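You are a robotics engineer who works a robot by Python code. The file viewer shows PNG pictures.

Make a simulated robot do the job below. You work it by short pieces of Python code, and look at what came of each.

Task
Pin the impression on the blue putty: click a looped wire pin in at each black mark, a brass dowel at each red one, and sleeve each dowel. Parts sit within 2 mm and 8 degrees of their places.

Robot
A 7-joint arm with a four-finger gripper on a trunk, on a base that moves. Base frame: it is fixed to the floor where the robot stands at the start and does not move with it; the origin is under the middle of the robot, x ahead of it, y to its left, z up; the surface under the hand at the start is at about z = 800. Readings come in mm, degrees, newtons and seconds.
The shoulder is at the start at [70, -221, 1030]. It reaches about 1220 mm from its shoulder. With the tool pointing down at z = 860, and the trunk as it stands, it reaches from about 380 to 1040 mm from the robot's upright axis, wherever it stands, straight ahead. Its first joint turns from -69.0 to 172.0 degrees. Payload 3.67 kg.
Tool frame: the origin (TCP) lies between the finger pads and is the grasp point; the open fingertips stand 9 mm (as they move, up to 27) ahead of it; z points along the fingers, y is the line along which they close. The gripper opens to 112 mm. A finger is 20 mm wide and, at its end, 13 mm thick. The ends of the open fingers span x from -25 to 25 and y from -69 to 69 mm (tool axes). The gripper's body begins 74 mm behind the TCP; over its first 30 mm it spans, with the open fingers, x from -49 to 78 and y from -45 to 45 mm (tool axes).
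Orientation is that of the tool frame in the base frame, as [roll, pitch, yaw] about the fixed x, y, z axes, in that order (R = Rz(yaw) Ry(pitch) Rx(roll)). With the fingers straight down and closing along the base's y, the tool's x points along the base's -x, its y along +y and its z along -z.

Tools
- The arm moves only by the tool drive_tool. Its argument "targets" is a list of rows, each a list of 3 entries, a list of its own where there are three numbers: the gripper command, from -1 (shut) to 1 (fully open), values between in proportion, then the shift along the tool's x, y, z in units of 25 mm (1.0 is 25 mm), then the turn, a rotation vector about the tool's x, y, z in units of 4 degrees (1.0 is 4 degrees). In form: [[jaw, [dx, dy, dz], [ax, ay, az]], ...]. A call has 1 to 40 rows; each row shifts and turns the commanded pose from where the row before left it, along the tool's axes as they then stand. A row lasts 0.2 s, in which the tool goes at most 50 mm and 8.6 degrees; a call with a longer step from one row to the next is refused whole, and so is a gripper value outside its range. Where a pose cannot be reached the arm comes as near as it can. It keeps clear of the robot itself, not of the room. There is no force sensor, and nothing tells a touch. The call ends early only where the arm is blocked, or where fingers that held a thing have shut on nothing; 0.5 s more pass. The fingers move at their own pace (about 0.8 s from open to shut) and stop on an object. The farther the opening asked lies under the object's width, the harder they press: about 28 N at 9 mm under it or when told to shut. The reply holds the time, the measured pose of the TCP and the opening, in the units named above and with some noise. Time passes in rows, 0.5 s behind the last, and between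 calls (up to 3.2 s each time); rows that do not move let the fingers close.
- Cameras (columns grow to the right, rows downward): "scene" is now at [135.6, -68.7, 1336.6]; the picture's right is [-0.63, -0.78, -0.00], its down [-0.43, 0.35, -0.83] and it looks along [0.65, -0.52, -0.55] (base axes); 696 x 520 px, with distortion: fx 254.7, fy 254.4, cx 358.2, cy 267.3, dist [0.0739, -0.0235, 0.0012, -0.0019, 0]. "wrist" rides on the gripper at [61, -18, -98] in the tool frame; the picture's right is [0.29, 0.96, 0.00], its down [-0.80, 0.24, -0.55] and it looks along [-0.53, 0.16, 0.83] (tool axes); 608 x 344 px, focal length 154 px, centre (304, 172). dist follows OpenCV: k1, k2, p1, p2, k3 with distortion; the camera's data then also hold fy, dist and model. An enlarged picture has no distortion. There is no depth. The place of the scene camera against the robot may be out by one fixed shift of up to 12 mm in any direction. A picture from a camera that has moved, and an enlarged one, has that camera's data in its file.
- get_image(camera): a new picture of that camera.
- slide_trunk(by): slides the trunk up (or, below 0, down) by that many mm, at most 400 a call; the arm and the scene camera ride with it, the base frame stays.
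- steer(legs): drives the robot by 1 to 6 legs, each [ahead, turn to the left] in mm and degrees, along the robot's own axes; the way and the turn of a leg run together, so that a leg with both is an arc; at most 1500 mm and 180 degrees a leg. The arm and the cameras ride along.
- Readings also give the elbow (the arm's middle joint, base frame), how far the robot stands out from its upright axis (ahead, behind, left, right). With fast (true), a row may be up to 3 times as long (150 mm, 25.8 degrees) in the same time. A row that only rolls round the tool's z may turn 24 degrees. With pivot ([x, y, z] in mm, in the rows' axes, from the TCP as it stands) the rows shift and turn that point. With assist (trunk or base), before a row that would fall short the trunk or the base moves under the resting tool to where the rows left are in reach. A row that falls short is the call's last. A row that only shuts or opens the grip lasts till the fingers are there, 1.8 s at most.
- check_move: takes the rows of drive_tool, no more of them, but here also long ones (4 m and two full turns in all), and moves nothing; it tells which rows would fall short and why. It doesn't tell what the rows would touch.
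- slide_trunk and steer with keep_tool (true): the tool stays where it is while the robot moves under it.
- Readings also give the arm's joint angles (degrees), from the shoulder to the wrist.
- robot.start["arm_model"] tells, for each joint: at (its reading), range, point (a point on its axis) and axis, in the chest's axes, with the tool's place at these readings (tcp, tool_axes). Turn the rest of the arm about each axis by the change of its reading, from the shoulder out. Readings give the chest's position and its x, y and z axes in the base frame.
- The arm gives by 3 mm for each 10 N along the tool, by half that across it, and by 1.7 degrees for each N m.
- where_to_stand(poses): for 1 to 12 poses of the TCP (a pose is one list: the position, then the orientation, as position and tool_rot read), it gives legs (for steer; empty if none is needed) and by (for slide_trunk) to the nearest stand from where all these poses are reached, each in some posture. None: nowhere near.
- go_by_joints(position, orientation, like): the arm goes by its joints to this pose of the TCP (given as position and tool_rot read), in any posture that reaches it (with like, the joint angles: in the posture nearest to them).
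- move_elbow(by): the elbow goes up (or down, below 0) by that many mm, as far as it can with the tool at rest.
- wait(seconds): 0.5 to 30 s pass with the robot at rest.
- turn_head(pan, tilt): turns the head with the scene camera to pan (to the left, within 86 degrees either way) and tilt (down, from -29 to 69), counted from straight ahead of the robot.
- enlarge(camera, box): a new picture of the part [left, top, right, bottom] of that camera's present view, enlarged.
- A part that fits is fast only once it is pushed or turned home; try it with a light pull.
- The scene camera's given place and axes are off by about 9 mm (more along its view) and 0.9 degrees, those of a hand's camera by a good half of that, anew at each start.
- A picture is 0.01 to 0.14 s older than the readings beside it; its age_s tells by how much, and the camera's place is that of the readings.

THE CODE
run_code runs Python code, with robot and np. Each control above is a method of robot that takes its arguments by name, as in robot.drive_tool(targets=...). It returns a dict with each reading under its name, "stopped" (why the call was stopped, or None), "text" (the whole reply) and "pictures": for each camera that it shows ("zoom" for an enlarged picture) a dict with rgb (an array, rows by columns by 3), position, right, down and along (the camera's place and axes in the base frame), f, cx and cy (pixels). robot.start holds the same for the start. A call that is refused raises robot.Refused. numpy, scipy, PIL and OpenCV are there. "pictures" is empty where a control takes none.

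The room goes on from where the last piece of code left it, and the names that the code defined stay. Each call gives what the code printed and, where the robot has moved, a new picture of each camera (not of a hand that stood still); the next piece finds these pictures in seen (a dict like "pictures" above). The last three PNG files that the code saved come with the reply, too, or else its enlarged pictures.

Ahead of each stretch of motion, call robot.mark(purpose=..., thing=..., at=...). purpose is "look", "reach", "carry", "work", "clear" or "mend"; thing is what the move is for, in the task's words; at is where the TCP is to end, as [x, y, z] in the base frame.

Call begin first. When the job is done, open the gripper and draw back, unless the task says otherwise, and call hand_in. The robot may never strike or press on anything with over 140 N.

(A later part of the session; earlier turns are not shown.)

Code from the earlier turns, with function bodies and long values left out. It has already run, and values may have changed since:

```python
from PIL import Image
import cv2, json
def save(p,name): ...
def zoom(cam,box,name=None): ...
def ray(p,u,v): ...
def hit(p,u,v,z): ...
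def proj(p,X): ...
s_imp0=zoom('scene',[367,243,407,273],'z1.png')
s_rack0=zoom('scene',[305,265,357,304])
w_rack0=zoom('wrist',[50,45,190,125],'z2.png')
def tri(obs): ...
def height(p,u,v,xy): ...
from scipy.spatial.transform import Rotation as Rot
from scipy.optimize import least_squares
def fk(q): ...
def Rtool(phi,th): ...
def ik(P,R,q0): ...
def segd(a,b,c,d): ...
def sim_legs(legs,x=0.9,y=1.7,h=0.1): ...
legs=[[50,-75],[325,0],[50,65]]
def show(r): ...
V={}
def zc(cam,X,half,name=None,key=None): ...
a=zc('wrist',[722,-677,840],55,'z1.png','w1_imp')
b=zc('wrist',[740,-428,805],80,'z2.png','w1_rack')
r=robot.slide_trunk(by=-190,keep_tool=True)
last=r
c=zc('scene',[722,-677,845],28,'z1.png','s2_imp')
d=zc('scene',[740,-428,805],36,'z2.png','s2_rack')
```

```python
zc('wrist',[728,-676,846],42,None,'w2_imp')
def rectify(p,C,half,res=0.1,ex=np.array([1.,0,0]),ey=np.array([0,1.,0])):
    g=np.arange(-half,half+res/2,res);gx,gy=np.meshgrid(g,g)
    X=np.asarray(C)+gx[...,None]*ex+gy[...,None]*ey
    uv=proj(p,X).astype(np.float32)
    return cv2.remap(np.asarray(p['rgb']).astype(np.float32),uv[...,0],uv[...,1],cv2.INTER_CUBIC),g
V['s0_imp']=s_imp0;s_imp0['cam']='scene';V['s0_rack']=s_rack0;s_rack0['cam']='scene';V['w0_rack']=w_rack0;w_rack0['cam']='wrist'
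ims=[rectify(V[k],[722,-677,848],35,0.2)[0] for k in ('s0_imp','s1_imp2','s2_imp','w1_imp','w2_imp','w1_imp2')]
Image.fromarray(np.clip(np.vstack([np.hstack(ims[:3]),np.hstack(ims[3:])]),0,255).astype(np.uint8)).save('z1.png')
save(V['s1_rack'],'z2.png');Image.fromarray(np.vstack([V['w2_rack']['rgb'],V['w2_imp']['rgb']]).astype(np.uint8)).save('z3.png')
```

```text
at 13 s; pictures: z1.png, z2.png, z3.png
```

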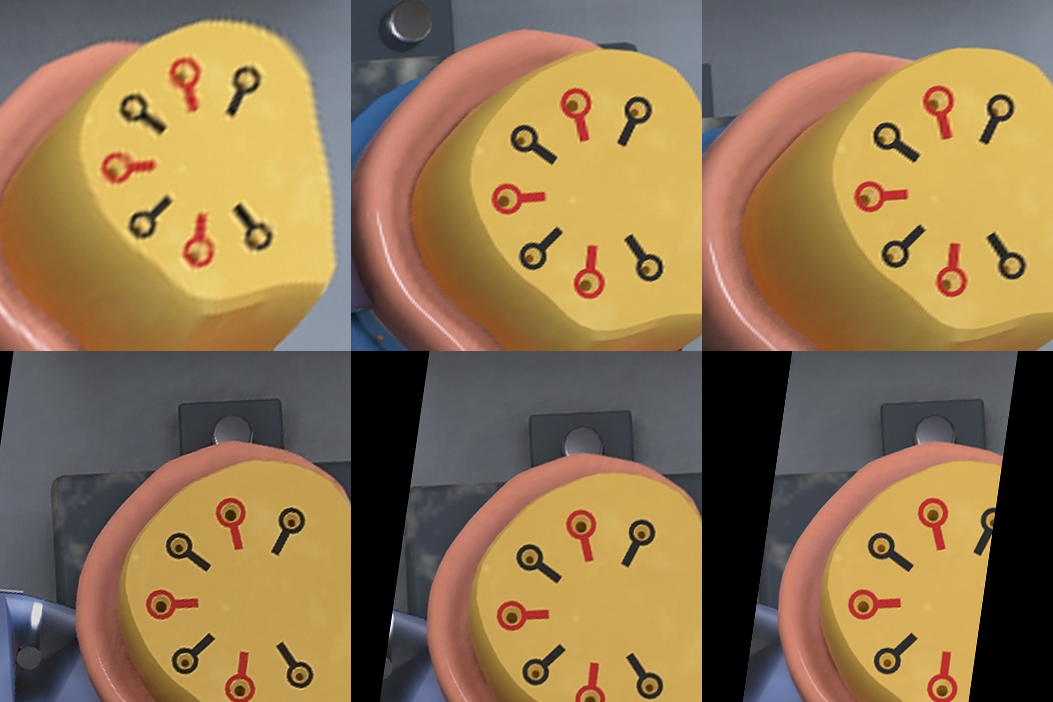

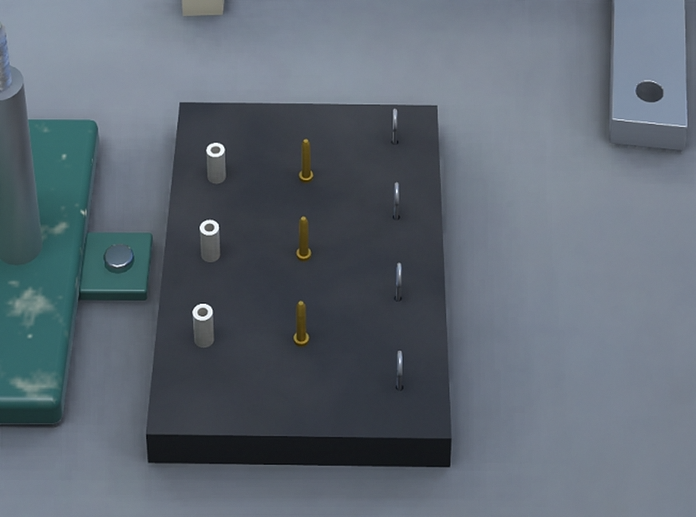

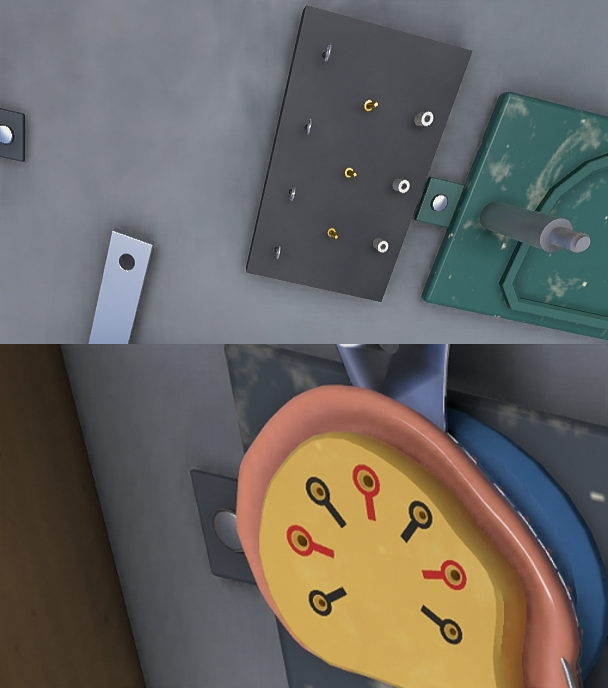

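```python
from scipy import ndimage as ndi
np.set_printoptions(precision=2)
def samp(p,X,ch=None):
    uv=proj(p,X);im=np.asarray(p['rgb']).astype(float)
    im=im.mean(2) if ch is None else (im[...,ch] if np.isscalar(ch) else im@np.array(ch))
    return ndi.map_coordinates(im,[uv[...,1],uv[...,0]],order=1,cval=np.nan)
def ringfit(p,C,R,search=0.8,sign=1,ch=1,iters=3,thr=25):
    C=np.array(C,float)
    an=np.radians(np.arange(0,360,6));U=np.stack([np.cos(an),np.sin(an),0*an],1)
    for it in range(iters):
        rr=np.arange(R-search,R+search,0.04)
        I=samp(p,C+U[:,None,:]*rr[None,:,None],ch)
        g=sign*ndi.gaussian_filter1d(np.nan_to_num(I),3,axis=1,order=1,mode='nearest')/0.04
        k=g.argmax(1);gm=g.max(1);ok=(k>1)&(k<len(rr)-2)&(gm>thr)&~np.isnan(I).any(1)
        w=np.clip(g-0.5*gm[:,None],0,None)*(np.abs(rr[None]-rr[k][:,None])<0.5);re=(w*rr).sum(1)/(w.sum(1)+1e-9)
        if ok.sum()<12: return None
        P=C[:2]+U[ok,:2]*re[ok,None]
        s=least_squares(lambda a:np.r_[np.linalg.norm(P-a[:2],axis=1)-a[2],0.7*(a[2]-R)],[C[0],C[1],R],loss='cauchy',f_scale=0.06)
        C[:2]=s.x[:2];search=max(0.55,search*0.75)
    return C,s.x[2],int((np.abs(s.fun[:-1])<0.1).sum())
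rp=np.array([(1012,265),(951,281),(895,253),(869,196),(887,136),(938,102),(1000,108)])-[702,0]
Hs=np.c_[rp*0.2-35+[722,-677],np.full(7,848)]
RR=[2.75,3.05,2.75,3.05,2.75,3.05,2.75]
def findrings(p,Hs,srch=14):
    C=Hs.mean(0);im,g=rectify(p,C,26+srch,0.2);gg=np.arange(-26,26.01,0.2);gx,gy=np.meshgrid(gg,gg)
    T=np.zeros(gx.shape,np.float32)
    for h,R in zip(Hs,RR):
        d=np.hypot(gx-(h-C)[0],gy-(h-C)[1]);T-=((d<R)&(d>R-0.9))/(R-.45);T+=((d>R+.1)&(d<R+1.0))/(R+.55)
    m=cv2.matchTemplate(im[...,1].copy(),T,cv2.TM_CCORR);j,i=np.unravel_index(m.argmax(),m.shape)
    off=np.array([i*0.2-srch,j*0.2-srch,0])
    return [ringfit(p,h+off,R) for h,R in zip(Hs,RR)]
OBS=[]  # (view key, point name, u, v, sigma px)
def addrings(k,Hs,minn=35,pp=None,srch=14,skip=()):
    global OBS
    OBS=[o for o in OBS if not(o[0]==k and o[1].startswith('H'))]
    p=pp or V[k];out=[]
    for i,f in enumerate(findrings(p,Hs,srch)):
        if f is not None and f[2]>=minn and i not in skip:
            OBS.append((k,'H%d'%i,*proj(p,f[0]),0.2*max(1,p['f']/(921 if p['cam']=='wrist' else 1528))))
        out.append(None if f is None else (round(float(f[1]),2),f[2]))
    print(k,out)
for k in ('s0_imp','s1_imp2','s2_imp','w1_imp','w2_imp'): addrings(k,Hs,20)
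man={'s0_rack':dict(S0=(276,323),S1=(215,257),S2=(157.5,194),Dt0=(384,266),Dt1=(321,202),Dt2=(262.5,141),Pb0=(524,314),Pb1=(459,249),Pb2=(397,188),Pb3=(338,130),C0=(612,327),C1=(289,462),C2=(55,191),C3=(357,83),Cb0=(613,372),Cb1=(294,506),Pl0=(522,279),Pl1=(458,214),Pl2=(395,154),Pl3=(336,96)),
'w0_rack':dict(S0=(306,166),S1=(324,236),S2=(340,298),Dt0=(218,140),Dt1=(241,213),Dt2=(262,279),Pb0=(172,74),Pb1=(198,150),Pb2=(221,219),Pb3=(241,282),Pl0=(144,73),Pl1=(171,151),Pl2=(196,223),Pl3=(219,286),C0=(117,15),Cb0=(157,18),C1=(352,101),Cb1=(379,101)),
's1_rack':dict(S0=(203,312),S1=(209.5,227),S2=(215.5,149.5),Dt0=(301,303),Dt1=(303.5,218),Dt2=(306,140.5),Pb0=(399,388),Pb1=(398,299),Pb2=(396,218),Pb3=(394.5,142.5),C0=(451,438),C1=(146.5,434),C2=(179.5,102),C3=(437,105),Cb0=(450,466),Cb1=(148.5,462)),
's2_rack':dict(S0=(127,287),S1=(138.5,192),S2=(148.5,105.5),Dt0=(273.5,270),Dt1=(277.5,175),Dt2=(281.5,89.5),Pb0=(422,391),Pb1=(418.5,290),Pb2=(415,197.5),Pb3=(412.5,114),C0=(501,450.5),C1=(40,446),C2=(98,70),C3=(473.5,73),Cb0=(498.5,503),Cb1=(44.5,498)),
'w2_rack':dict(S0=(427,118.5),S1=(404,186),S2=(383,246),C0=(306,6),C1=(471.5,50.5),C2=(381.5,301),C3=(248,272.5),Dt0=(376.5,105),Dt1=(355.5,174),Dt2=(336.5,236)),
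'w1_rack':dict(S0=(433.5,105.5),S1=(409,177),S2=(387,241),C1=(481,33.5),C2=(385.5,299.5),C3=(244,269),Dt0=(379.5,91),Dt1=(357.5,164.5),Dt2=(337.5,231))}
def addman(k,d,s=0.8):
    global OBS
    OBS=[o for o in OBS if not(o[0]==k and o[1] in d)]
    for n,(u,v) in d.items(): OBS.append((k,n,u,v,s))
for k,d in man.items(): addman(k,d)
def Rc(p):
    M=np.stack([p['right'],p['down'],p['along']],1);u,_,vt=np.linalg.svd(M);return u@vt
def corr(p,m,n=np.zeros(6)):
    R=Rc(p);q=dict(p);q['position']=p['position']+R@m[:3]+n[:3]
    R2=Rot.from_rotvec(np.radians(n[3:6])).as_matrix()@R@Rot.from_rotvec(np.radians(m[3:6])).as_matrix()
    q['right'],q['down'],q['along']=R2.T;q['f']=p['f']*(1+m[6]/100);return q
PT={};M={'wrist':np.zeros(7),'scene':np.zeros(7)};N={}
def BA(verbose=True):
    st=sorted({o[0].split('_')[0] for o in OBS});names=sorted({o[1] for o in OBS})
    for n in names:
        if n not in PT: PT[n]=tri([(corr(V[o[0]],M[V[o[0]]['cam']]),o[2],o[3]) for o in OBS if o[1]==n])[0]
    keys=sorted({o[0] for o in OBS})
    grp={k:(np.array([names.index(o[1]) for o in OBS if o[0]==k]),np.array([o[2:5] for o in OBS if o[0]==k])) for k in keys}
    x0=np.r_[M['wrist'],M['scene'],np.concatenate([N.get(s,np.zeros(6)) for s in st]),np.concatenate([PT[n] for n in names])]
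    sg=np.array([[3,3,1,.08,.08,.3] if s in('s0','w0') else [.7,.7,.7,.06,.06,.06] for s in st])
    planes=[[i for i,n in enumerate(names) if n[0]=='H'],[i for i,n in enumerate(names) if n[:2]=='Pb' or (n[0]=='C' and n[1]!='b')]]
    def f(x,det=False):
        m={'wrist':x[:7],'scene':x[7:14]};n=x[14:14+6*len(st)].reshape(-1,6);P=x[14+6*len(st):].reshape(-1,3);res=[]
        for k in keys:
            idx,o=grp[k];e=(proj(corr(V[k],m[V[k]['cam']],n[st.index(k.split('_')[0])]),P[idx])-o[:,:2])/o[:,2:]
            if det: print(k,'rms',np.sqrt((e**2).mean()).round(2),[(names[i],ee.round(1)) for i,ee in zip(idx,e) if np.abs(ee).max()>2.5])
            res.append(e.ravel())
        res+=[x[:7]/[3,3,4,.35,.35,.35,.5],x[7:14]/[8,8,10,.6,.6,.6,.5],(n/sg).ravel()]
        for pl in planes: res.append((P[pl,2]-P[pl,2].mean())/0.05)
        return np.concatenate(res)
    s=least_squares(f,x0,loss='soft_l1',f_scale=2.5,x_scale='jac');x=s.x
    M['wrist'],M['scene']=x[:7],x[7:14]
    for i,k in enumerate(st): N[k]=x[14+6*i:20+6*i]
    for i,n in enumerate(names): PT[n]=x[14+6*len(st)+3*i:][:3]
    sd=np.sqrt(np.diag(np.linalg.inv(s.jac.T@s.jac)))
    print('wrist',x[:7],'+-',sd[:7]);print('scene',x[7:14],'+-',sd[7:14])
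    if verbose:
        f(x,True)
        for k in st: print(k,N[k])
        for i,n in enumerate(names): print(n,PT[n],sd[14+6*len(st)+3*i:][:3])
BA()
```

```text
s0_imp [(2.68, 43), (3.11, 41), (2.69, 48), (3.08, 40), (2.71, 48), (3.06, 49), (2.7, 43)]
s1_imp2 [(2.69, 55), (3.05, 55), (2.7, 54), (3.05, 56), (2.71, 54), (3.04, 55), (2.71, 53)]
s2_imp [(2.69, 54), (3.04, 52), (2.69, 54), (3.05, 55), (2.7, 54), (3.05, 53), (2.7, 53)]
w1_imp [(2.61, 52), (2.97, 57), (2.62, 55), (2.97, 55), (2.61, 55), (2.96, 56), (2.62, 53)]
w2_imp [(2.62, 55), (2.95, 56), (2.63, 55), (2.96, 55), (2.63, 55), (2.97, 55), (2.61, 55)]
wrist [ 0.04  0.12 -1.33  0.12 -0.4   0.24 -0.12] +- [2.54 2.67 3.59 0.18 0.16 0.2  0.39]
scene [ 2.7   7.21 -2.01  0.15 -0.98 -0.38  0.05] +- [2.99 3.18 3.88 0.09 0.22 0.15 0.33]
s0_imp rms 0.25 []
s0_rack rms 0.44 []
s1_imp2 rms 0.24 []
s1_rack rms 0.45 []
s2_imp rms 0.18 []
s2_rack rms 0.31 []
w0_rack rms 0.53 []
w1_imp rms 0.23 []
w1_rack rms 0.48 []
w2_imp rms 0.19 []
w2_rack rms 0.54 []
s0 [-0.39  1.7   0.23 -0.03 -0.02  0.01]
s1 [ 0.12 -0.13 -0.24  0.    0.    0.01]
s2 [-0.09  0.05  0.09  0.01  0.01 -0.  ]
w0 [-1.17 -0.71 -0.41  0.    0.02  0.1 ]
w1 [-0.06  0.52 -0.73  0.01  0.    0.02]
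w2 [ 0.11 -0.48  1.06 -0.02 -0.01 -0.04]
C0 [ 663.32 -445.86  810.65] [2.96 2.59 3.9 ]
C1 [ 669.22 -356.31  810.64] [2.93 2.57 3.9 ]
C2 [ 798.4  -364.91  810.66] [3.05 2.66 3.9 ]
C3 [ 792.32 -454.28  810.65] [3.08 2.67 3.9 ]
Cb0 [ 663.51 -445.94  796.35] [2.98 2.59 3.94]
Cb1 [ 669.17 -356.35  796.91] [2.94 2.58 3.93]
Dt0 [ 698.94 -403.23  828.49] [2.93 2.58 3.86]
Dt1 [ 730.65 -405.3   828.57] [2.95 2.6  3.86]
Dt2 [ 762.52 -407.53  828.43] [2.99 2.62 3.87]
H0 [ 744.51 -649.71  846.15] [3.2  2.85 3.83]
H1 [ 732.44 -646.82  846.16] [3.18 2.84 3.83]
H2 [ 721.32 -652.39  846.15] [3.18 2.84 3.83]
H3 [ 716.38 -663.78  846.15] [3.2  2.86 3.83]
H4 [ 719.94 -675.67  846.15] [3.22 2.89 3.83]
H5 [ 730.33 -682.45  846.14] [3.24 2.91 3.83]
H6 [ 742.66 -680.9   846.15] [3.25 2.92 3.83]
Pb0 [ 681.03 -431.99  810.65] [2.96 2.59 3.9 ]
Pb1 [ 712.8  -434.12  810.64] [2.98 2.6  3.9 ]
Pb2 [ 744.63 -436.15  810.64] [3.01 2.62 3.9 ]
Pb3 [ 776.54 -438.31  810.64] [3.05 2.65 3.9 ]
Pl0 [ 681.11 -431.76  821.65] [2.96 2.61 3.89]
Pl1 [ 712.96 -434.33  821.59] [2.99 2.63 3.89]
Pl2 [ 745.18 -436.49  821.28] [3.03 2.66 3.9 ]
Pl3 [ 776.95 -438.57  821.22] [3.09 2.69 3.91]
S0 [ 701.04 -373.44  823.67] [2.93 2.58 3.87]
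S1 [ 732.93 -375.5   823.58] [2.95 2.6  3.87]
S2 [ 764.65 -377.57  823.66] [2.99 2.62 3.88]
at 13 s; pictures: none, as the robot has not moved
```

```python
from scipy.interpolate import PchipInterpolator
from scipy.spatial.transform import Slerp
def jaw(mm): return float(np.clip(mm/56-1,-1,1))
def Rr(rpy): return Rot.from_euler('xyz',rpy,degrees=True).as_matrix()
CMD={'P':np.array([785.2,-474.1,1078.7]),'R':Rr([179.9,0,171.2]),'o':112.}
G=np.array([21.,0,23.])
LOG=[]
def rows_from(poses):
    P,R=CMD['P'],CMD['R'];rows=[]
    for (p,r,o) in poses:
        rows.append([jaw(o),[float(v) for v in R.T@(p-P)/25],[float(v) for v in np.degrees(Rot.from_matrix(R.T@r).as_rotvec())/4]]);P,R=p,r
    return rows
def run(poses):
    global last,NS
    r=robot.drive_tool(targets=rows_from(poses));last=r
    CMD['P'],CMD['R'],CMD['o']=poses[-1]
    e=np.array(r['position'])-CMD['P'];er=np.degrees(Rot.from_matrix(Rr(r['tool_rot'])@CMD['R'].T).as_rotvec())
    NS+=1;LOG.append((NS,dict(CMD),{k:v for k,v in r.items() if k!='pictures'}))
    print('#%d'%NS,'t',r['time_s'],'stopped',r['stopped'],'G cmd',CMD['P']+CMD['R']@G,'meas-cmd',e,er,'open',r['opening'],'q',r['joint angles'],'trunk',r['trunk travel left (down, up)'][0])
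    return r
NS=2
def plan(way,R1=None,o=None,speed=180,rspeed=32,rwin=(0,1),owin=(0,1),smooth=10,nmin=2):
    """grip point G through the way points, corners rounded, eased; turn and jaw change on the way"""
    R0=CMD['R'];R1=R0 if R1 is None else R1;o0=CMD['o'];o=o0 if o is None else o
    W=np.array([CMD['P']+R0@G]+[np.array(w,float) for w in way])
    pts=[W[0]]
    for i in range(1,len(W)-1):
        a,b=W[i-1]-W[i],W[i+1]-W[i];la,lb=np.linalg.norm(a),np.linalg.norm(b)
        A=W[i]+a*0.5;B=W[i]+b*0.5
        pts+=[(1-t)**2*A+2*t*(1-t)*W[i]+t*t*B for t in np.linspace(0,1,30)]
    pts=np.array(pts+[W[-1]]);s=np.r_[0,np.cumsum(np.linalg.norm(np.diff(pts,axis=0),axis=1)+1e-9)];L=s[-1]
    sl=Slerp([0,1],Rot.from_matrix([R0,R1]))
    for n in range(nmin,41):
        t=np.arange(1,n+1)/n;u=0.5-0.5*np.cos(np.pi*t);out=[]
        for ti,ui in zip(t,u):
            g=np.array([np.interp(ui*L,s,pts[:,k]) for k in range(3)])
            w=np.clip((ti-rwin[0])/(rwin[1]-rwin[0]),0,1);w=0.5*w+0.5*(0.5-0.5*np.cos(np.pi*w));R=sl(w).as_matrix()
            out.append((g-R@G,R,o if ti>=owin[0] else o0))
        rows=rows_from(out)
        if max(np.linalg.norm(r[1]) for r in rows)*125<=speed and max(np.linalg.norm(r[2]) for r in rows)*20<=rspeed: break
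    return out
def go(*a,**k): return run(plan(*a,**k))
PHR=176.2
tgt=np.array([681.1,-431.9,858]);R1=Rtool(PHR,30)
ps=plan([tgt+[0,0,70],tgt],R1,13)
print(len(ps),robot.check_move(targets=rows_from(ps))['text'])
robot.mark(purpose='reach',thing='looped wire pin',at=[float(v) for v in ps[-1][0]])
r=run(ps);print(r['text'])
```

```text
10 every row is in reach
#3 t 15.7 stopped None G cmd [ 681.1 -431.9  858. ] meas-cmd [ 0.23 -0.06 -1.52] [0.01 0.1  0.1 ] open 12.3 q [166.2, 16.6, 47.8, 130.5, -63.2, -44.1, 81.3] trunk -288.0
time_s: 15.7
position: [688.0, -432.4, 886.9]
tool_rot: [180.0, 29.9, 176.3]
opening: 12.3
joint angles: [166.2, 16.6, 47.8, 130.5, -63.2, -44.1, 81.3]
elbow: [318.3, -746.1, 1322.1]
joints allow a turn about the tool's z of: [90.0, -260.0]
trunk travel left (down, up): [-288.0, 552.0]
robot x, y, heading: [160.0, -376.8, -8.6]
stands out: [570.0, 280.0, 300.0, 437.0]
chest position: [157.5, -373.6, 838.9]
chest axes: [[0.9883, -0.1523, -0.0002], [0.1523, 0.9883, 0.0003], [0.0001, -0.0003, 1.0]]
head pan, tilt: [4.9, 33.1]
at 16 s; pictures: scene, wrist
```

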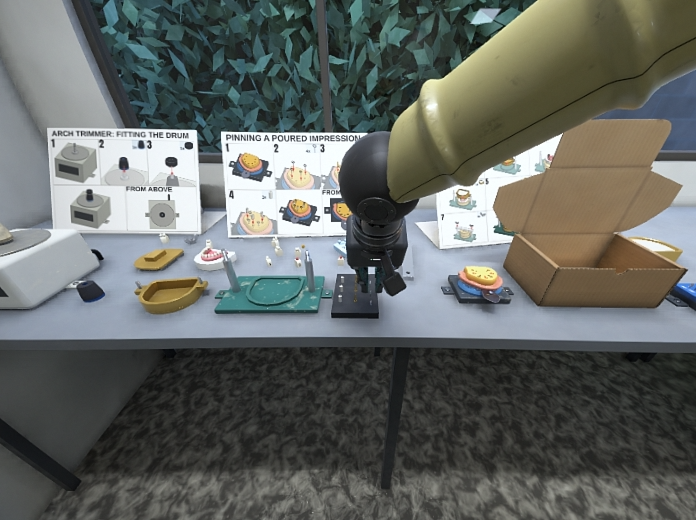

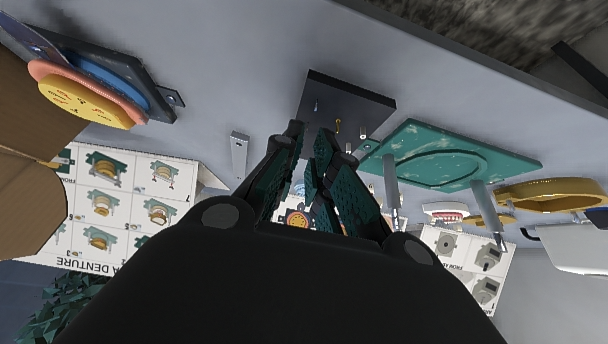

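```python
def zb(cam,box,name=None,key=None):
    z=zoom(cam,box,name);z['pose']=(np.array(last['position']),np.array(last['tool_rot']));z['cam']=cam;z['cmd']=dict(CMD)
    if key: V[key]=z
    return z
zb('wrist',[250,64,420,160],'z1.png','w3_rack')
zb('wrist',[250,95,370,163],'z2.png','w3_tip')
zb('scene',[325,258,411,322],'z3.png','s3_rack')
zb('wrist',[20,60,150,134],None,'w3_imp');zc('scene',[730,-665,845],28,None,'s3_imp');
```

```text
at 16 s; pictures: z1.png, z2.png, z3.png
```

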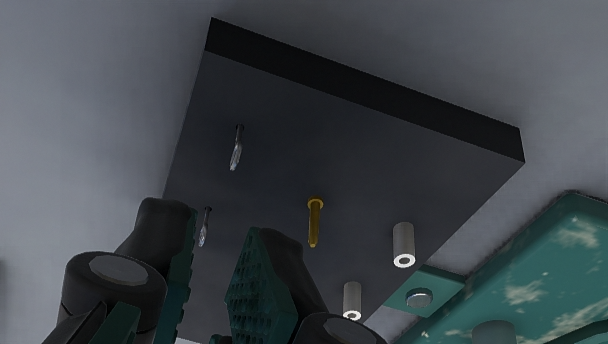

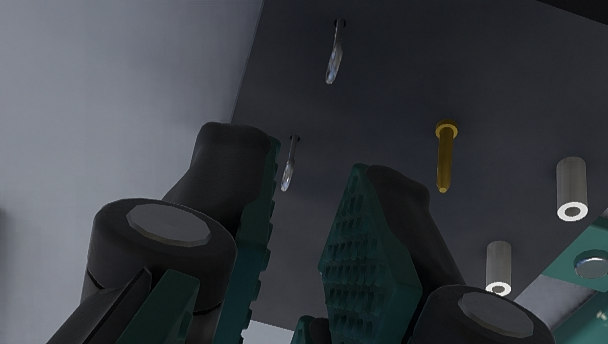

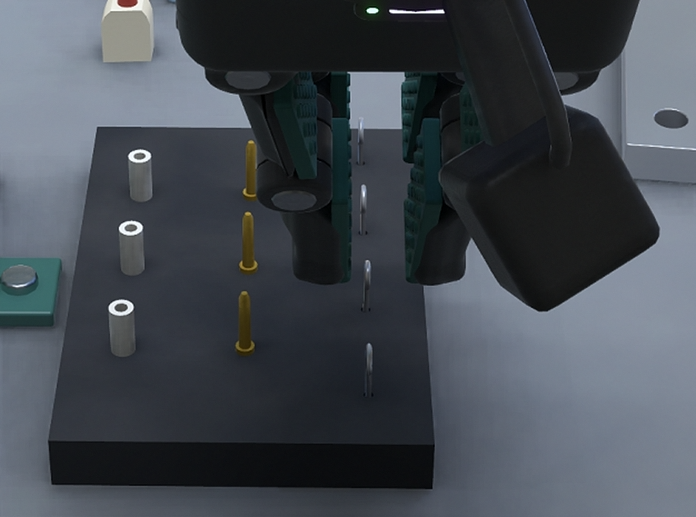

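```python
def crop(p,box,s=4,gam=0.6,pts=(),lines=(),step=10):
    l,t,r_,b=box;im=np.asarray(p['rgb']).astype(np.float32)
    gx,gy=np.meshgrid(l+np.arange(int((r_-l)*s))/s,t+np.arange(int((b-t)*s))/s)
    im=cv2.remap(im,gx.astype(np.float32),gy.astype(np.float32),cv2.INTER_CUBIC)
    im=np.ascontiguousarray((255*np.clip(im/255,0,1)**gam).astype(np.uint8))
    for u in range(int(np.ceil(l/step))*step,int(r_),step):
        x=int((u-l)*s);cv2.line(im,(x,0),(x,6),(255,255,0),1)
        if u%(2*step)==0: cv2.putText(im,str(u),(x-12,18),0,0.38,(255,255,0),1)
    for v in range(int(np.ceil(t/step))*step,int(b),step):
        y=int((v-t)*s);cv2.line(im,(0,y),(6,y),(255,255,0),1)
        if v%(2*step)==0: cv2.putText(im,str(v),(8,y+4),0,0.38,(255,255,0),1)
    for ln in lines:
        q=((np.array(ln)-[l,t])*s*16).astype(np.int32);cv2.polylines(im,[q],False,(0,255,255),1,cv2.LINE_AA,4)
    for u,v in pts: cv2.circle(im,(int((u-l)*s*16),int((v-t)*s*16)),28,(255,0,255),-1,cv2.LINE_AA,4)
    return im
def sv(name,*ims,vert=False):
    if vert:
        w=max(i.shape[1] for i in ims);Image.fromarray(np.vstack([np.pad(i,((0,4),(0,w-i.shape[1]),(0,0))) for i in ims])).save(name)
    else:
        h=max(i.shape[0] for i in ims);Image.fromarray(np.hstack([np.pad(i,((0,h-i.shape[0]),(0,4),(0,0))) for i in ims])).save(name)
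def cv_(k): return corr(V[k],M[V[k]['cam']],N.get(k.split('_')[0],np.zeros(6)))
Hs=np.array([PT['H%d'%i] for i in range(7)]);RR=[2.65,3.0,2.65,3.0,2.65,3.0,2.65]
for k in ('w3_imp','s3_imp'):
    addrings(k,Hs,25,cv_(k))
addman('w3_rack',dict(C0=(204.5,49.5),Cb0=(211.5,17),C1=(525,161),Cb1=(519,127.5),Pb0=(239,127),Pb1=(208.5,209),S0=(404,260.5),S1=(352,315.5),Dt0=(312.5,245)))
addman('s3_rack',dict(C0=(434.5,444.5),Cb0=(432.5,488.5),C1=(49,441),Cb1=(52.5,484),C2=(97,126.5),Pb0=(368,395),Pb1=(365.5,310),Pb2=(362.5,233),S0=(121,307.5),S1=(131,228),S2=(139.5,156),Dt0=(244,293),Dt1=(247.5,214),Dt2=(251,142)))
BA()
def padlines(p,P,R,o,zt=27):
    return [proj(p,P+np.array([[25,s*o/2,-10],[25,s*o/2,zt],[5,s*o/2,zt],[5,s*o/2,-10]])@R.T) for s in(1,-1)]
sv('z1.png',crop(V['w3_tip'],[180,100,460,344],3,0.5))
sv('z2.png',crop(V['s3_rack'],[270,100,490,310],4,0.5))
sv('z3.png',crop(V['w3_tip'],[180,100,460,344],2,0.5,lines=padlines(cv_('w3_tip'),CMD['P'],CMD['R'],12.5)),crop(V['s3_rack'],[270,100,490,310],2,0.5,lines=padlines(cv_('s3_rack'),CMD['P'],CMD['R'],12.5)))
```

```text
w3_imp [(2.57, 43), (2.93, 50), (2.59, 47), (2.93, 49), (2.55, 48), (2.93, 47), (2.59, 47)]
s3_imp [(2.65, 56), (3.02, 54), (2.67, 52), (3.02, 55), (2.66, 52), (3.02, 56), (2.66, 53)]
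wrist [-0.15  3.65 -3.47 -0.02 -0.36  0.16 -0.04] +- [2.45 1.78 2.2  0.11 0.13 0.11 0.23]
scene [ 2.66  3.21 -1.57  0.17 -1.04 -0.38 -0.01] +- [2.73 1.94 3.05 0.08 0.16 0.11 0.31]
s0_imp rms 0.26 []
s0_rack rms 0.47 []
s1_imp2 rms 0.2 []
s1_rack rms 0.46 []
s2_imp rms 0.15 []
s2_rack rms 0.32 []
s3_imp rms 0.12 []
s3_rack rms 0.23 []
w0_rack rms 0.54 []
w1_imp rms 0.31 []
w1_rack rms 0.5 []
w2_imp rms 0.24 []
w2_rack rms 0.56 []
w3_imp rms 0.22 []
w3_rack rms 0.54 []
s0 [-0.43  2.89  0.26 -0.02 -0.01  0.02]
s1 [ 0.13 -0.17 -0.18 -0.01 -0.    0.01]
s2 [-0.01  0.08  0.01  0.    0.01  0.  ]
s3 [-0.04 -0.03  0.02  0.01  0.   -0.  ]
w0 [-1.73 -0.7  -0.52  0.01  0.04  0.11]
w1 [ 0.15  0.71 -0.91  0.02 -0.    0.01]
w2 [ 0.32 -0.29  0.9  -0.02 -0.01 -0.05]
w3 [-0.44 -0.36  0.28 -0.03 -0.01  0.02]
C0 [ 666.18 -445.47  813.6 ] [1.85 2.54 1.83]
C1 [ 672.05 -355.91  813.6 ] [1.86 2.54 1.83]
C2 [ 801.5  -364.35  813.61] [1.69 2.62 1.83]
C3 [ 795.45 -453.85  813.6 ] [1.68 2.61 1.83]
Cb0 [ 666.43 -445.55  799.3 ] [1.86 2.55 1.86]
Cb1 [ 671.97 -355.9   799.95] [1.86 2.54 1.86]
Dt0 [ 701.86 -402.83  831.53] [1.8  2.55 1.82]
Dt1 [ 733.57 -404.86  831.6 ] [1.75 2.56 1.82]
Dt2 [ 765.49 -407.06  831.51] [1.71 2.58 1.82]
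H0 [ 747.73 -649.58  849.01] [1.78 2.72 1.81]
H1 [ 735.64 -646.69  849.02] [1.8  2.71 1.81]
H2 [ 724.51 -652.26  849.02] [1.82 2.71 1.81]
H3 [ 719.57 -663.68  849.02] [1.83 2.73 1.81]
H4 [ 723.13 -675.59  849.01] [1.84 2.74 1.81]
H5 [ 733.56 -682.37  848.99] [1.82 2.76 1.81]
H6 [ 745.9  -680.83  848.99] [1.8  2.77 1.81]
Pb0 [ 684.   -431.65  813.6 ] [1.82 2.55 1.83]
Pb1 [ 715.8  -433.73  813.59] [1.77 2.56 1.83]
Pb2 [ 747.65 -435.73  813.59] [1.73 2.58 1.83]
Pb3 [ 779.64 -437.88  813.59] [1.7  2.6  1.83]
Pl0 [ 684.01 -431.39  824.63] [1.86 2.58 1.86]
Pl1 [ 715.92 -433.93  824.58] [1.82 2.59 1.86]
Pl2 [ 748.19 -436.08  824.27] [1.79 2.61 1.88]
Pl3 [ 780.03 -438.14  824.23] [1.78 2.64 1.9 ]
S0 [ 703.92 -372.99  826.71] [1.8  2.55 1.83]
S1 [ 735.84 -375.04  826.63] [1.76 2.57 1.83]
S2 [ 767.6  -377.07  826.72] [1.72 2.59 1.83]
at 16 s; pictures: z1.png, z2.png, z3.png
```

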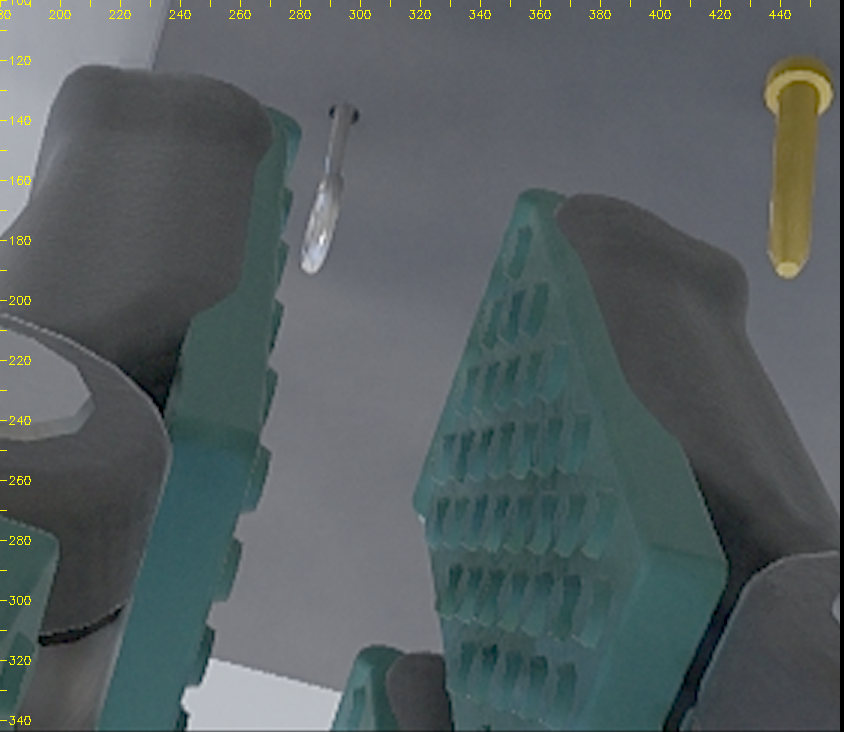

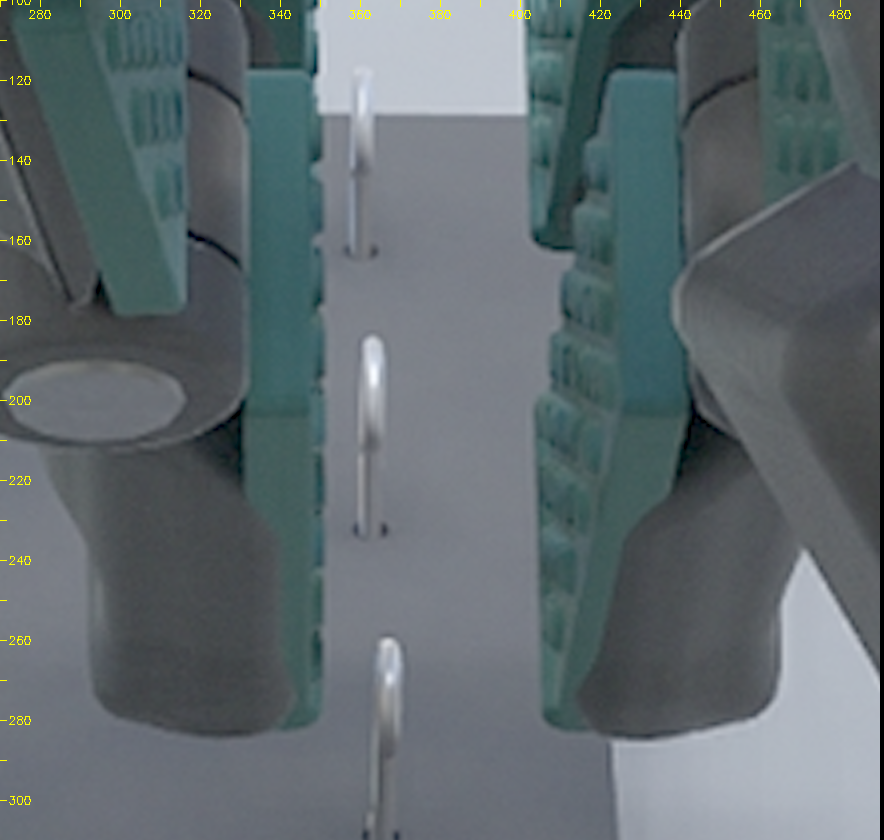

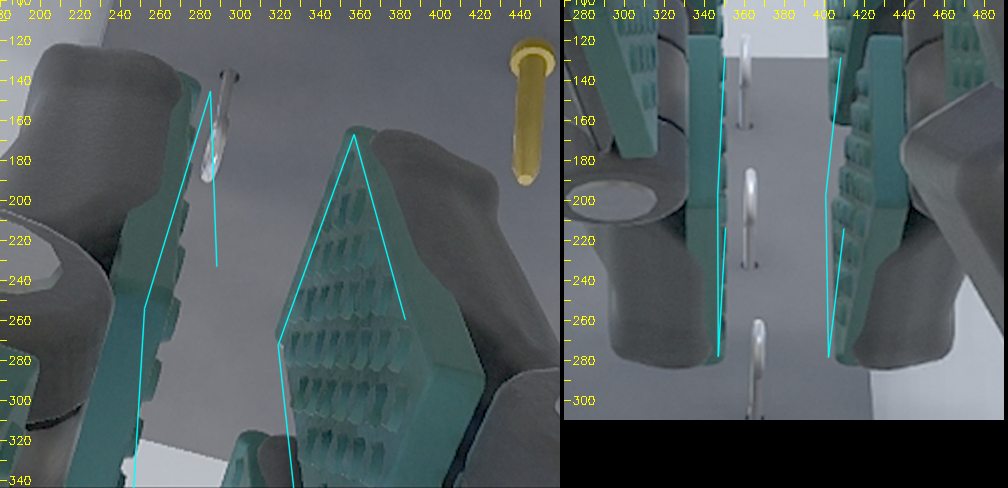

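```python
ks=['w1_imp','w2_imp','w3_imp']
Rct=Rot.from_matrix([Rr(V[k]['pose'][1]).T@Rc(V[k]) for k in ks]).mean().as_matrix();print(Rct.round(4).tolist())
for k in ks: print(Rr(V[k]['pose'][1]).T@(V[k]['position']-V[k]['pose'][0]),np.degrees(Rot.from_matrix(Rr(V[k]['pose'][1]).T@Rc(V[k])@Rct.T).as_rotvec()))
tct=np.array([61,-18,-98.])
def toolpose(p,n=np.zeros(6)):
    R=Rot.from_rotvec(np.radians(n[3:6])).as_matrix()@Rc(p)@Rct.T
    return p['position']+n[:3]-R@tct,R
P3,R3=toolpose(V['w3_tip'],N['w3']);print(P3-CMD['P'])
for a,b in [((355,162.5),(350.5,282)),((279.5,140),(405.5,282)),((396,283),(347.5,203)),((266,246),(425,204)),((317,268),(351,199)),]:
    X,e=tri([(cv_('w3_tip'),*a),(cv_('s3_rack'),*b)]);print(X,e,'tool',R3.T@(X-P3),'cmd tool',CMD['R'].T@(X-CMD['P']))
```

```text
[[0.2894, -0.7965, -0.5308], [0.9572, 0.2413, 0.1598], [0.0008, -0.5544, 0.8323]]
[ 59.93 -18.62 -97.93] [0.06 0.04 0.  ]
[ 59.19 -16.89 -96.03] [ 0.08  0.06 -0.05]
[ 60.91 -18.06 -96.97] [-0.14 -0.1   0.05]
[ 0.47 -0.35 -1.86]
[ 679.08 -426.21  852.36] [0.2, 0.2] tool [25.39  5.81 24.85] cmd tool [25.89  5.54 26.69]
[ 680.38 -439.03  850.53] [0.01, 0.01] tool [24.46 -6.9  27.47] cmd tool [24.94 -7.16 29.35]
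[ 657.94 -423.31  890.24] [0.12, 0.12] tool [ 24.87   7.44 -18.6 ] cmd tool [ 25.39   7.04 -16.76]
[ 657.29 -439.45  889.8 ] [0.11, 0.11] tool [ 24.75  -8.71 -18.05] cmd tool [ 25.24  -9.11 -16.17]
[ 694.95 -427.53  863.6 ] [0.13, 0.13] tool [ 5.98  5.53 23.07] cmd tool [ 6.48  5.28 24.91]
at 16 s; pictures: none, as the robot has not moved
```

```python
TPR={'Ta':(np.array([25,6.3,26.8]),np.array([.4,.25,.5])),'Tb':(np.array([25,-6.3,26.8]),np.array([.4,.25,.5]))}
for n in TPR: PT[n]=TPR[n][0].copy()
addman('w3_tip',dict(Ta=(355,162),Tb=(280,139.5)),1.2);addman('s3_rack',dict(Ta=(350.5,282.5),Tb=(405.5,282.5)),1.0)
def BA(verbose=True,pts=True):
    st=sorted({o[0].split('_')[0] for o in OBS},key=lambda s:(s[0],int(s[1:])));names=sorted({o[1] for o in OBS})
    for n in names:
        if n not in PT: PT[n]=tri([(cv_(o[0]),o[2],o[3]) for o in OBS if o[1]==n])[0]
    keys=sorted({o[0] for o in OBS});isT=np.array([n[0]=='T' for n in names])
    grp={k:(np.array([names.index(o[1]) for o in OBS if o[0]==k]),np.array([o[2:5] for o in OBS if o[0]==k])) for k in keys}
    x0=np.r_[M['wrist'],M['scene'],np.concatenate([N.get(s,np.zeros(6)) for s in st]),np.concatenate([PT[n] for n in names])]
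    sg=np.array([[3,3,1,.08,.08,.3] if s in('s0','w0') else [.7,.7,.7,.05,.05,.05] for s in st])
    planes=[[i for i,n in enumerate(names) if n[0]=='H'],[i for i,n in enumerate(names) if n[:2]=='Pb' or (n[0]=='C' and n[1]!='b')]]
    def f(x,det=False):
        m={'wrist':x[:7],'scene':x[7:14]};n=x[14:14+6*len(st)].reshape(-1,6);P=x[14+6*len(st):].reshape(-1,3);res=[]
        for k in keys:
            idx,o=grp[k];s=k.split('_')[0];X=P[idx]
            if isT[idx].any():
                ws='w'+s[1:];wk=[kk for kk in keys if kk.startswith(ws+'_')][0]
                tp,tr=toolpose(V[wk],n[st.index(ws)]);X=np.where(isT[idx][:,None],tp+X@tr.T,X)
            e=(proj(corr(V[k],m[V[k]['cam']],n[st.index(s)]),X)-o[:,:2])/o[:,2:]
            if det: print(k,'rms',np.sqrt((e**2).mean()).round(2),[(names[i],ee.round(1)) for i,ee in zip(idx,e) if np.abs(ee).max()>2.5],end='; ')
            res.append(e.ravel())
        res+=[x[:7]/[3,3,4,.35,.35,.35,.3],x[7:14]/[8,8,10,.6,.6,.6,.3],(n/sg).ravel()]
        for pl in planes: res.append((P[pl,2]-P[pl,2].mean())/0.05)
        for i,nm in enumerate(names):
            if nm in TPR: res.append((P[i]-TPR[nm][0])/TPR[nm][1])
        return np.concatenate(res)
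    s=least_squares(f,x0,loss='soft_l1',f_scale=2.5,x_scale='jac',max_nfev=15);x=s.x
    M['wrist'],M['scene']=x[:7],x[7:14]
    for i,k in enumerate(st): N[k]=x[14+6*i:20+6*i]
    for i,n in enumerate(names): PT[n]=x[14+6*len(st)+3*i:][:3]
    sd=np.sqrt(np.diag(np.linalg.inv(s.jac.T@s.jac)))
    print('wrist',x[:7],'+-',sd[:7]);print('scene',x[7:14],'+-',sd[7:14])
    if verbose:
        f(x,True);print()
        for k in st: print(k,N[k])
    if pts:
        for i,n in enumerate(names): print(n,PT[n],end='; ')
        print()
BA(False)
P3,R3=toolpose(V['w3_tip'],N['w3']);off=(P3+R3@G)-(CMD['P']+CMD['R']@G);print('off',off,np.degrees(Rot.from_matrix(R3@CMD['R'].T).as_rotvec()))
L0=tri([(cv_('w3_tip'),333,64),(cv_('s3_rack'),369.5,358.5),(cv_('s0_rack'),522,279),(cv_('w0_rack'),144,73),(cv_('w2_rack'),328.5,52.5)]);print(L0)
def mk(purpose,thing,ps): robot.mark(purpose=purpose,thing=thing,at=[round(float(v),1) for v in ps[-1][0]])
def mv(purpose,thing,*a,**k):
    ps=plan(*a,**k);mk(purpose,thing,ps);return run(ps)
tgt=L0[0]-off
mv('reach','looped wire pin',[tgt+[0,0,18],tgt],speed=50)
zb('wrist',[250,75,420,171],None,'w%d_rack'%NS);zb('wrist',[255,92,356,149],None,'w%d_tip'%NS);zb('scene',[325,262,411,326],None,'s%d_rack'%NS)
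sv('z1.png',crop(V['w%d_tip'%NS],[130,40,480,344],2.5,0.5))
sv('z2.png',crop(V['s%d_rack'%NS],[260,220,490,430],3.5,0.5))
```

```text
wrist [ 0.31  3.26 -2.67 -0.05 -0.35  0.15  0.  ] +- [0.32 0.53 1.17 0.1  0.12 0.1  0.19]
scene [ 2.26  3.61 -0.65  0.16 -1.05 -0.38  0.01] +- [1.38 1.04 2.11 0.07 0.15 0.1  0.23]
C0 [ 666.57 -444.99  812.93]; C1 [ 672.43 -355.49  812.93]; C2 [ 801.79 -363.91  812.94]; C3 [ 795.75 -453.34  812.93]; Cb0 [ 666.82 -445.07  798.64]; Cb1 [ 672.35 -355.48  799.29]; Dt0 [ 702.21 -402.38  830.86]; Dt1 [ 733.9  -404.4   830.93]; Dt2 [ 765.79 -406.59  830.84]; H0 [ 748.09 -648.96  848.29]; H1 [ 736.   -646.06  848.3 ]; H2 [ 724.88 -651.64  848.3 ]; H3 [ 719.95 -663.05  848.29]; H4 [ 723.51 -674.95  848.29]; H5 [ 733.94 -681.72  848.27]; H6 [ 746.27 -680.18  848.27]; Pb0 [ 684.38 -431.18  812.93]; Pb1 [ 716.16 -433.26  812.93]; Pb2 [ 747.98 -435.25  812.93]; Pb3 [ 779.95 -437.39  812.93]; Pl0 [ 684.38 -430.92  823.96]; Pl1 [ 716.26 -433.46  823.91]; Pl2 [ 748.52 -435.6   823.61]; Pl3 [ 780.34 -437.66  823.56]; S0 [ 704.27 -372.56  826.05]; S1 [ 736.17 -374.6   825.96]; S2 [ 767.91 -376.63  826.05]; Ta [25.06  6.37 26.67]; Tb [24.95 -6.37 26.88]; 
off [ 0.36 -0.31 -1.91] [ 0.12 -0.02  0.14]
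(array([ 684.49, -431.05,  824.07]), [0.32, 0.19, 0.24, 0.12, 0.21])
#4 t 17.1 stopped None G cmd [ 684.13 -430.74  825.98] meas-cmd [ 2.79 -2.22 -1.5 ] [0.01 0.1  0.1 ] open 12.3 q [158.7, 19.5, 52.1, 131.9, -73.1, -48.5, 89.4] trunk -288.0
at 17 s; pictures: scene, wrist, z1.png, z2.png
```

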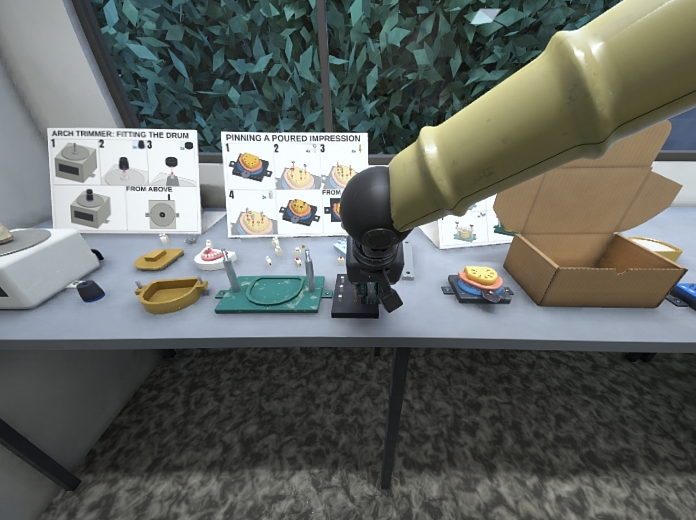

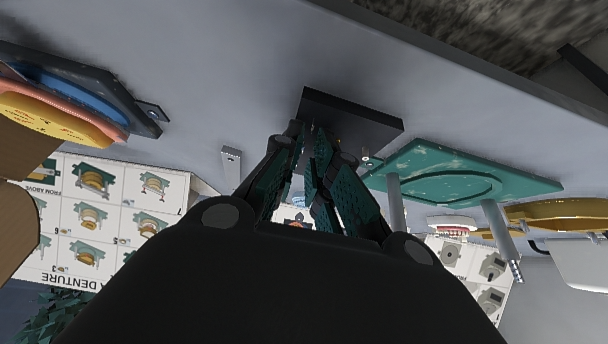

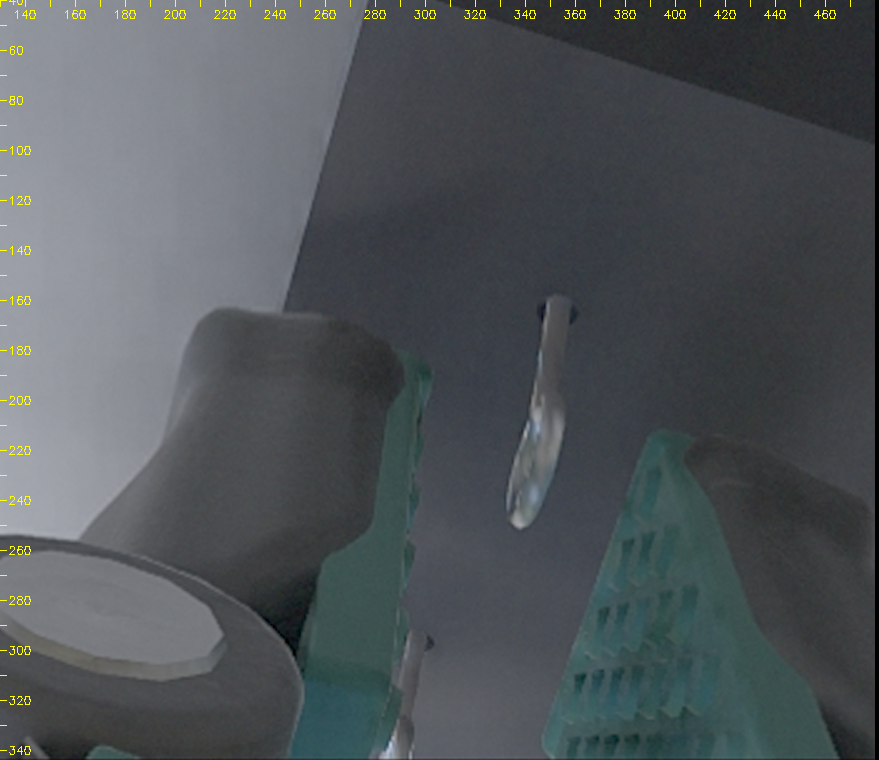

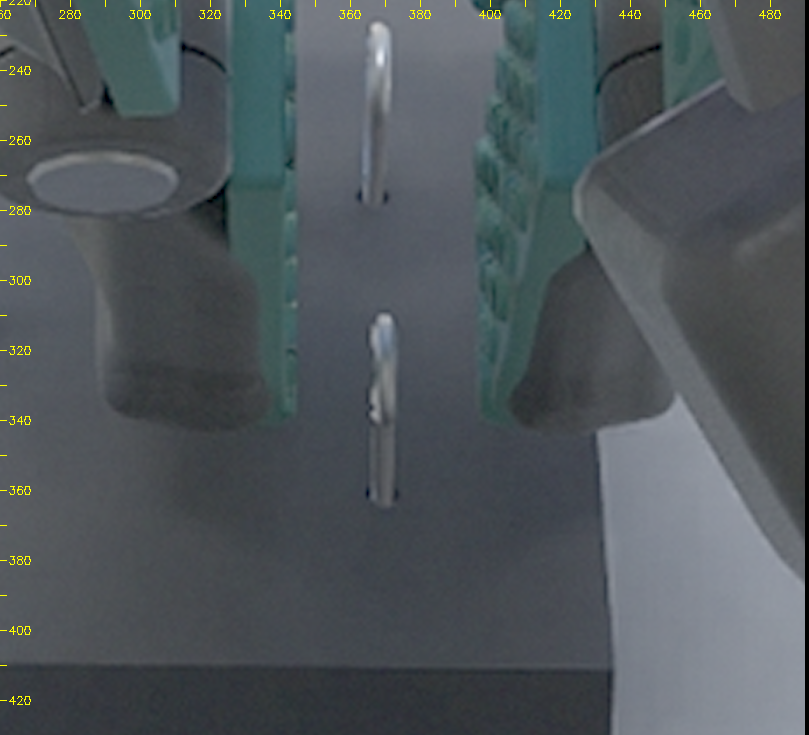

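```python
up=np.array([0,0,1.])
def fitbox():
    Cs=np.array([PT['C%d'%i] for i in range(4)]);c=Cs.mean(0)
    ex=(Cs[2]+Cs[3]-Cs[0]-Cs[1])/2;ey=(Cs[1]+Cs[2]-Cs[0]-Cs[3])/2
    a=(np.arctan2(ex[1],ex[0])+np.arctan2(-ey[0],ey[1]))/2
    return c,a,np.linalg.norm(ex),np.linalg.norm(ey)
RK=fitbox();print(RK[0],np.degrees(RK[1]),RK[2:])
def rk(x,y,z=0):
    c,a,L,W=RK;s=(L+W)/220
    return c+s*np.array([x*np.cos(a)-y*np.sin(a),x*np.sin(a)+y*np.cos(a),z])
for n in ('Pb0','Pb1','Pb2','Pb3','Dt0','Dt1','Dt2','S0','S1','S2'):
    print(n,Rot.from_euler('z',-RK[1]).apply(PT[n]-RK[0])/((RK[2]+RK[3])/220),end=' ')
def rack_edges(cam):
    c=[(-65,-45),(-65,45),(65,45),(65,-45)];E=[]
    for i in range(4):
        a,b=c[i],c[(i+1)%4];mid=rk((a[0]+b[0])/2,(a[1]+b[1])/2);vis=np.dot(cam-mid,mid-RK[0])>0
        z=-14 if vis else 0;E.append((rk(*a,z),rk(*b,z),1))
        if vis: E.append((rk(*a),rk(*b),0))
    return E
def edge_obs(p,E,srch):
    im=np.log(np.asarray(p['rgb']).astype(float).mean(2)+8);out=[];h,w=im.shape;cc=proj(p,RK[0]-7*up)
    for a,b,sil in E:
        X=a+np.linspace(.03,.97,50)[:,None]*(b-a);uv=proj(p,X);t=uv[-1]-uv[0];t/=np.linalg.norm(t);n=np.array([-t[1],t[0]])
        if np.dot(n,uv[25]-(cc if sil else proj(p,RK[0])))<0: n=-n
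        s=np.arange(-srch,srch+.01,.25)
        for x,q in zip(X,uv):
            if not(srch<q[0]<w-srch and srch<q[1]<h-srch): continue
            I=np.exp(ndi.map_coordinates(im,[q[1]+s*n[1],q[0]+s*n[0]],order=1));g=ndi.gaussian_filter1d(I,3,order=1)*4*(1 if sil else -1);k=g.argmax()
            if k<5 or k>len(s)-6 or g[k]<(10 if sil else 4): continue
            if sil and I[min(k+10,len(s)-1)]<55: continue
            ww=np.clip(g[k-5:k+6]-.5*g[k],0,None);out.append((x,n,q+n*(ww@s[k-5:k+6])/ww.sum()))
    return out
def loc_rack(k,extra=(),n0=None):
    p=V[k];m=M[p['cam']];s_=k.split('_')[0];n=np.zeros(6) if n0 is None else n0
    for srch in (16,6,4):
        o=edge_obs(corr(p,m,n),rack_edges(p['position']),srch)
        X=np.array([a[0] for a in o]);nn=np.array([a[1] for a in o]);q=np.array([a[2] for a in o])
        def f(n):
            r=[((proj(corr(p,m,n),X)-q)*nn).sum(1)/.5]
            for kk,XX,u,v in extra: r.append((proj(corr(V[kk],m,n),XX)-[u,v])/.3)
            return np.concatenate(r)
        for sc in ((20,5) if srch==16 else (1,)):
            s=least_squares(lambda n:np.r_[np.sign(f(n))*sc*np.sqrt(np.log1p((f(n)/sc)**2)),n/([1,1,1,.02,.02,.02] if p['cam']=='wrist' else [.3,.3,.3,.02,.02,.02])],n);n=s.x
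    N[s_]=n;e=f(n);print(k,'n',n,'inl',(np.abs(e)<1.5).sum(),'/',len(e),'med',np.median(np.abs(e)).round(2))
def tp(i=None):
    i=NS if i is None else i
    return toolpose(V[[k for k in V if k.startswith('w%d_'%i)][0]],N['w%d'%i])
def offs():
    P,R=tp();return P+R@G-(CMD['P']+CMD['R']@G)
print();print(N['w3'],N['s3']);loc_rack('w3_rack');loc_rack('s3_rack')
loc_rack('w4_rack');loc_rack('s4_rack');print('off',offs())
P,R=tp();print('loop in tool',R.T@(L0[0]-P),'base in tool',R.T@(PT['Pb0']-P))
print('pred base',proj(cv_('w4_tip'),PT['Pb0']),proj(cv_('s4_rack'),PT['Pb0']),'pads',proj(cv_('s4_rack'),P+R@PT['Ta']),proj(cv_('s4_rack'),P+R@PT['Tb']))
sv('z1.png',crop(V['w4_rack'],[100,0,608,344],1.5,0.6,lines=[proj(cv_('w4_rack'),np.array([a,b])) for a,b,_ in rack_edges(V['w4_rack']['position'])],step=20))
```

```text
[ 734.13 -404.43  812.94] -3.758571292955213 (np.float64(129.54508582728369), np.float64(89.66322440768668))
Pb0 [-48.07 -30.06  -0.01] Pb1 [-16.1  -30.05  -0.01] Pb2 [ 15.89 -29.95  -0.01] Pb3 [ 48.05 -29.99  -0.01] Dt0 [-32.11  -0.04  17.99] Dt1 [-0.23  0.02 18.06] Dt2 [31.85 -0.08 17.97] S0 [-32.    29.96  13.16] S1 [ 0.08 30.01 13.07] S2 [31.99 30.07 13.16] 
[-0.56 -0.38  0.22 -0.02 -0.    0.02] [-0.02 -0.01  0.08  0.01  0.01 -0.01]
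w3_rack n [-0.52 -0.37  0.12 -0.02 -0.01  0.04] inl 139 / 141 med 0.34
s3_rack n [ 0.44 -0.04 -0.65 -0.03 -0.01  0.01] inl 199 / 200 med 0.31
w4_rack n [-1.29  0.17 -0.55 -0.01 -0.01  0.02] inl 112 / 123 med 0.44
s4_rack n [ 0.17  0.   -0.39 -0.01 -0.01  0.01] inl 148 / 153 med 0.25
off [ 1.5  -0.83 -1.09]
loop in tool [22.42  0.45 23.13] base in tool [28.06  0.29 32.74]
pred base [354.27 164.83] [368.85 361.46] pads [343.85 340.82] [397.69 341.15]
at 17 s; pictures: z1.png
```

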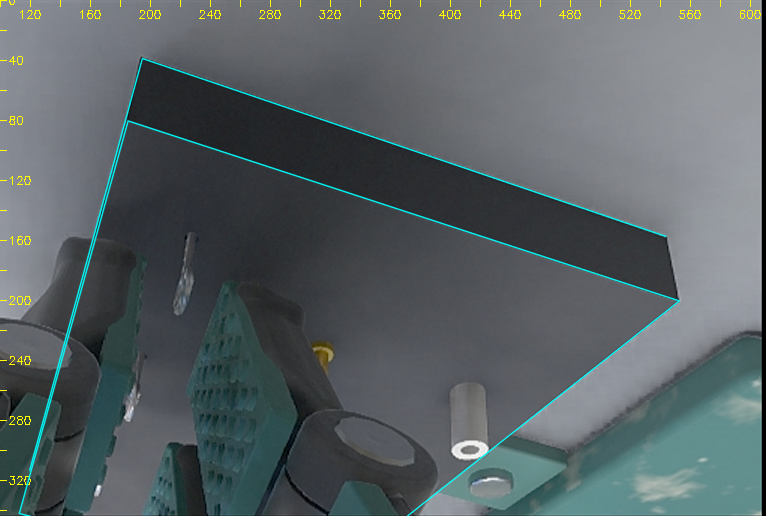

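```python
def grip(o,purpose,thing):
    ps=[(CMD['P'],CMD['R'],o)];mk(purpose,thing,ps);return run(ps)
TIPBOX=[255,88,356,145]
def look_rack():
    zb('wrist',[235,55,435,168],None,'w%d_rack'%NS);zb('wrist',TIPBOX,None,'w%d_tip'%NS);zb('scene',[318,262,404,326],None,'s%d_rack'%NS)
    loc_rack('w%d_rack'%NS);loc_rack('s%d_rack'%NS);print('off',offs())
grip(0,'reach','looped wire pin')
look_rack()
P,R=tp();print('loop in tool',R.T@(L0[0]-P),'base in tool',R.T@(PT['Pb0']-P))
sv('z1.png',crop(V['w%d_tip'%NS],[240,130,460,344],2.5,0.5),crop(V['s%d_rack'%NS],[350,270,510,400],4,0.5))
```

```text
#5 t 17.6 stopped None G cmd [ 684.13 -430.74  825.98] meas-cmd [ 2.89 -1.72 -1.6 ] [0.01 0.1  0.1 ] open 1.1 q [158.7, 19.3, 52.1, 131.8, -73.0, -48.5, 89.5] trunk -288.0
w5_rack n [-1.12  0.35 -0.74 -0.01 -0.01  0.02] inl 125 / 130 med 0.42
s5_rack n [ 0.38  0.06 -0.68 -0.02 -0.01  0.01] inl 168 / 171 med 0.28
off [ 1.83 -0.16 -1.42]
loop in tool [22.51 -0.24 22.69] base in tool [28.15 -0.4  32.3 ]
at 18 s; pictures: scene, wrist, z1.png
```

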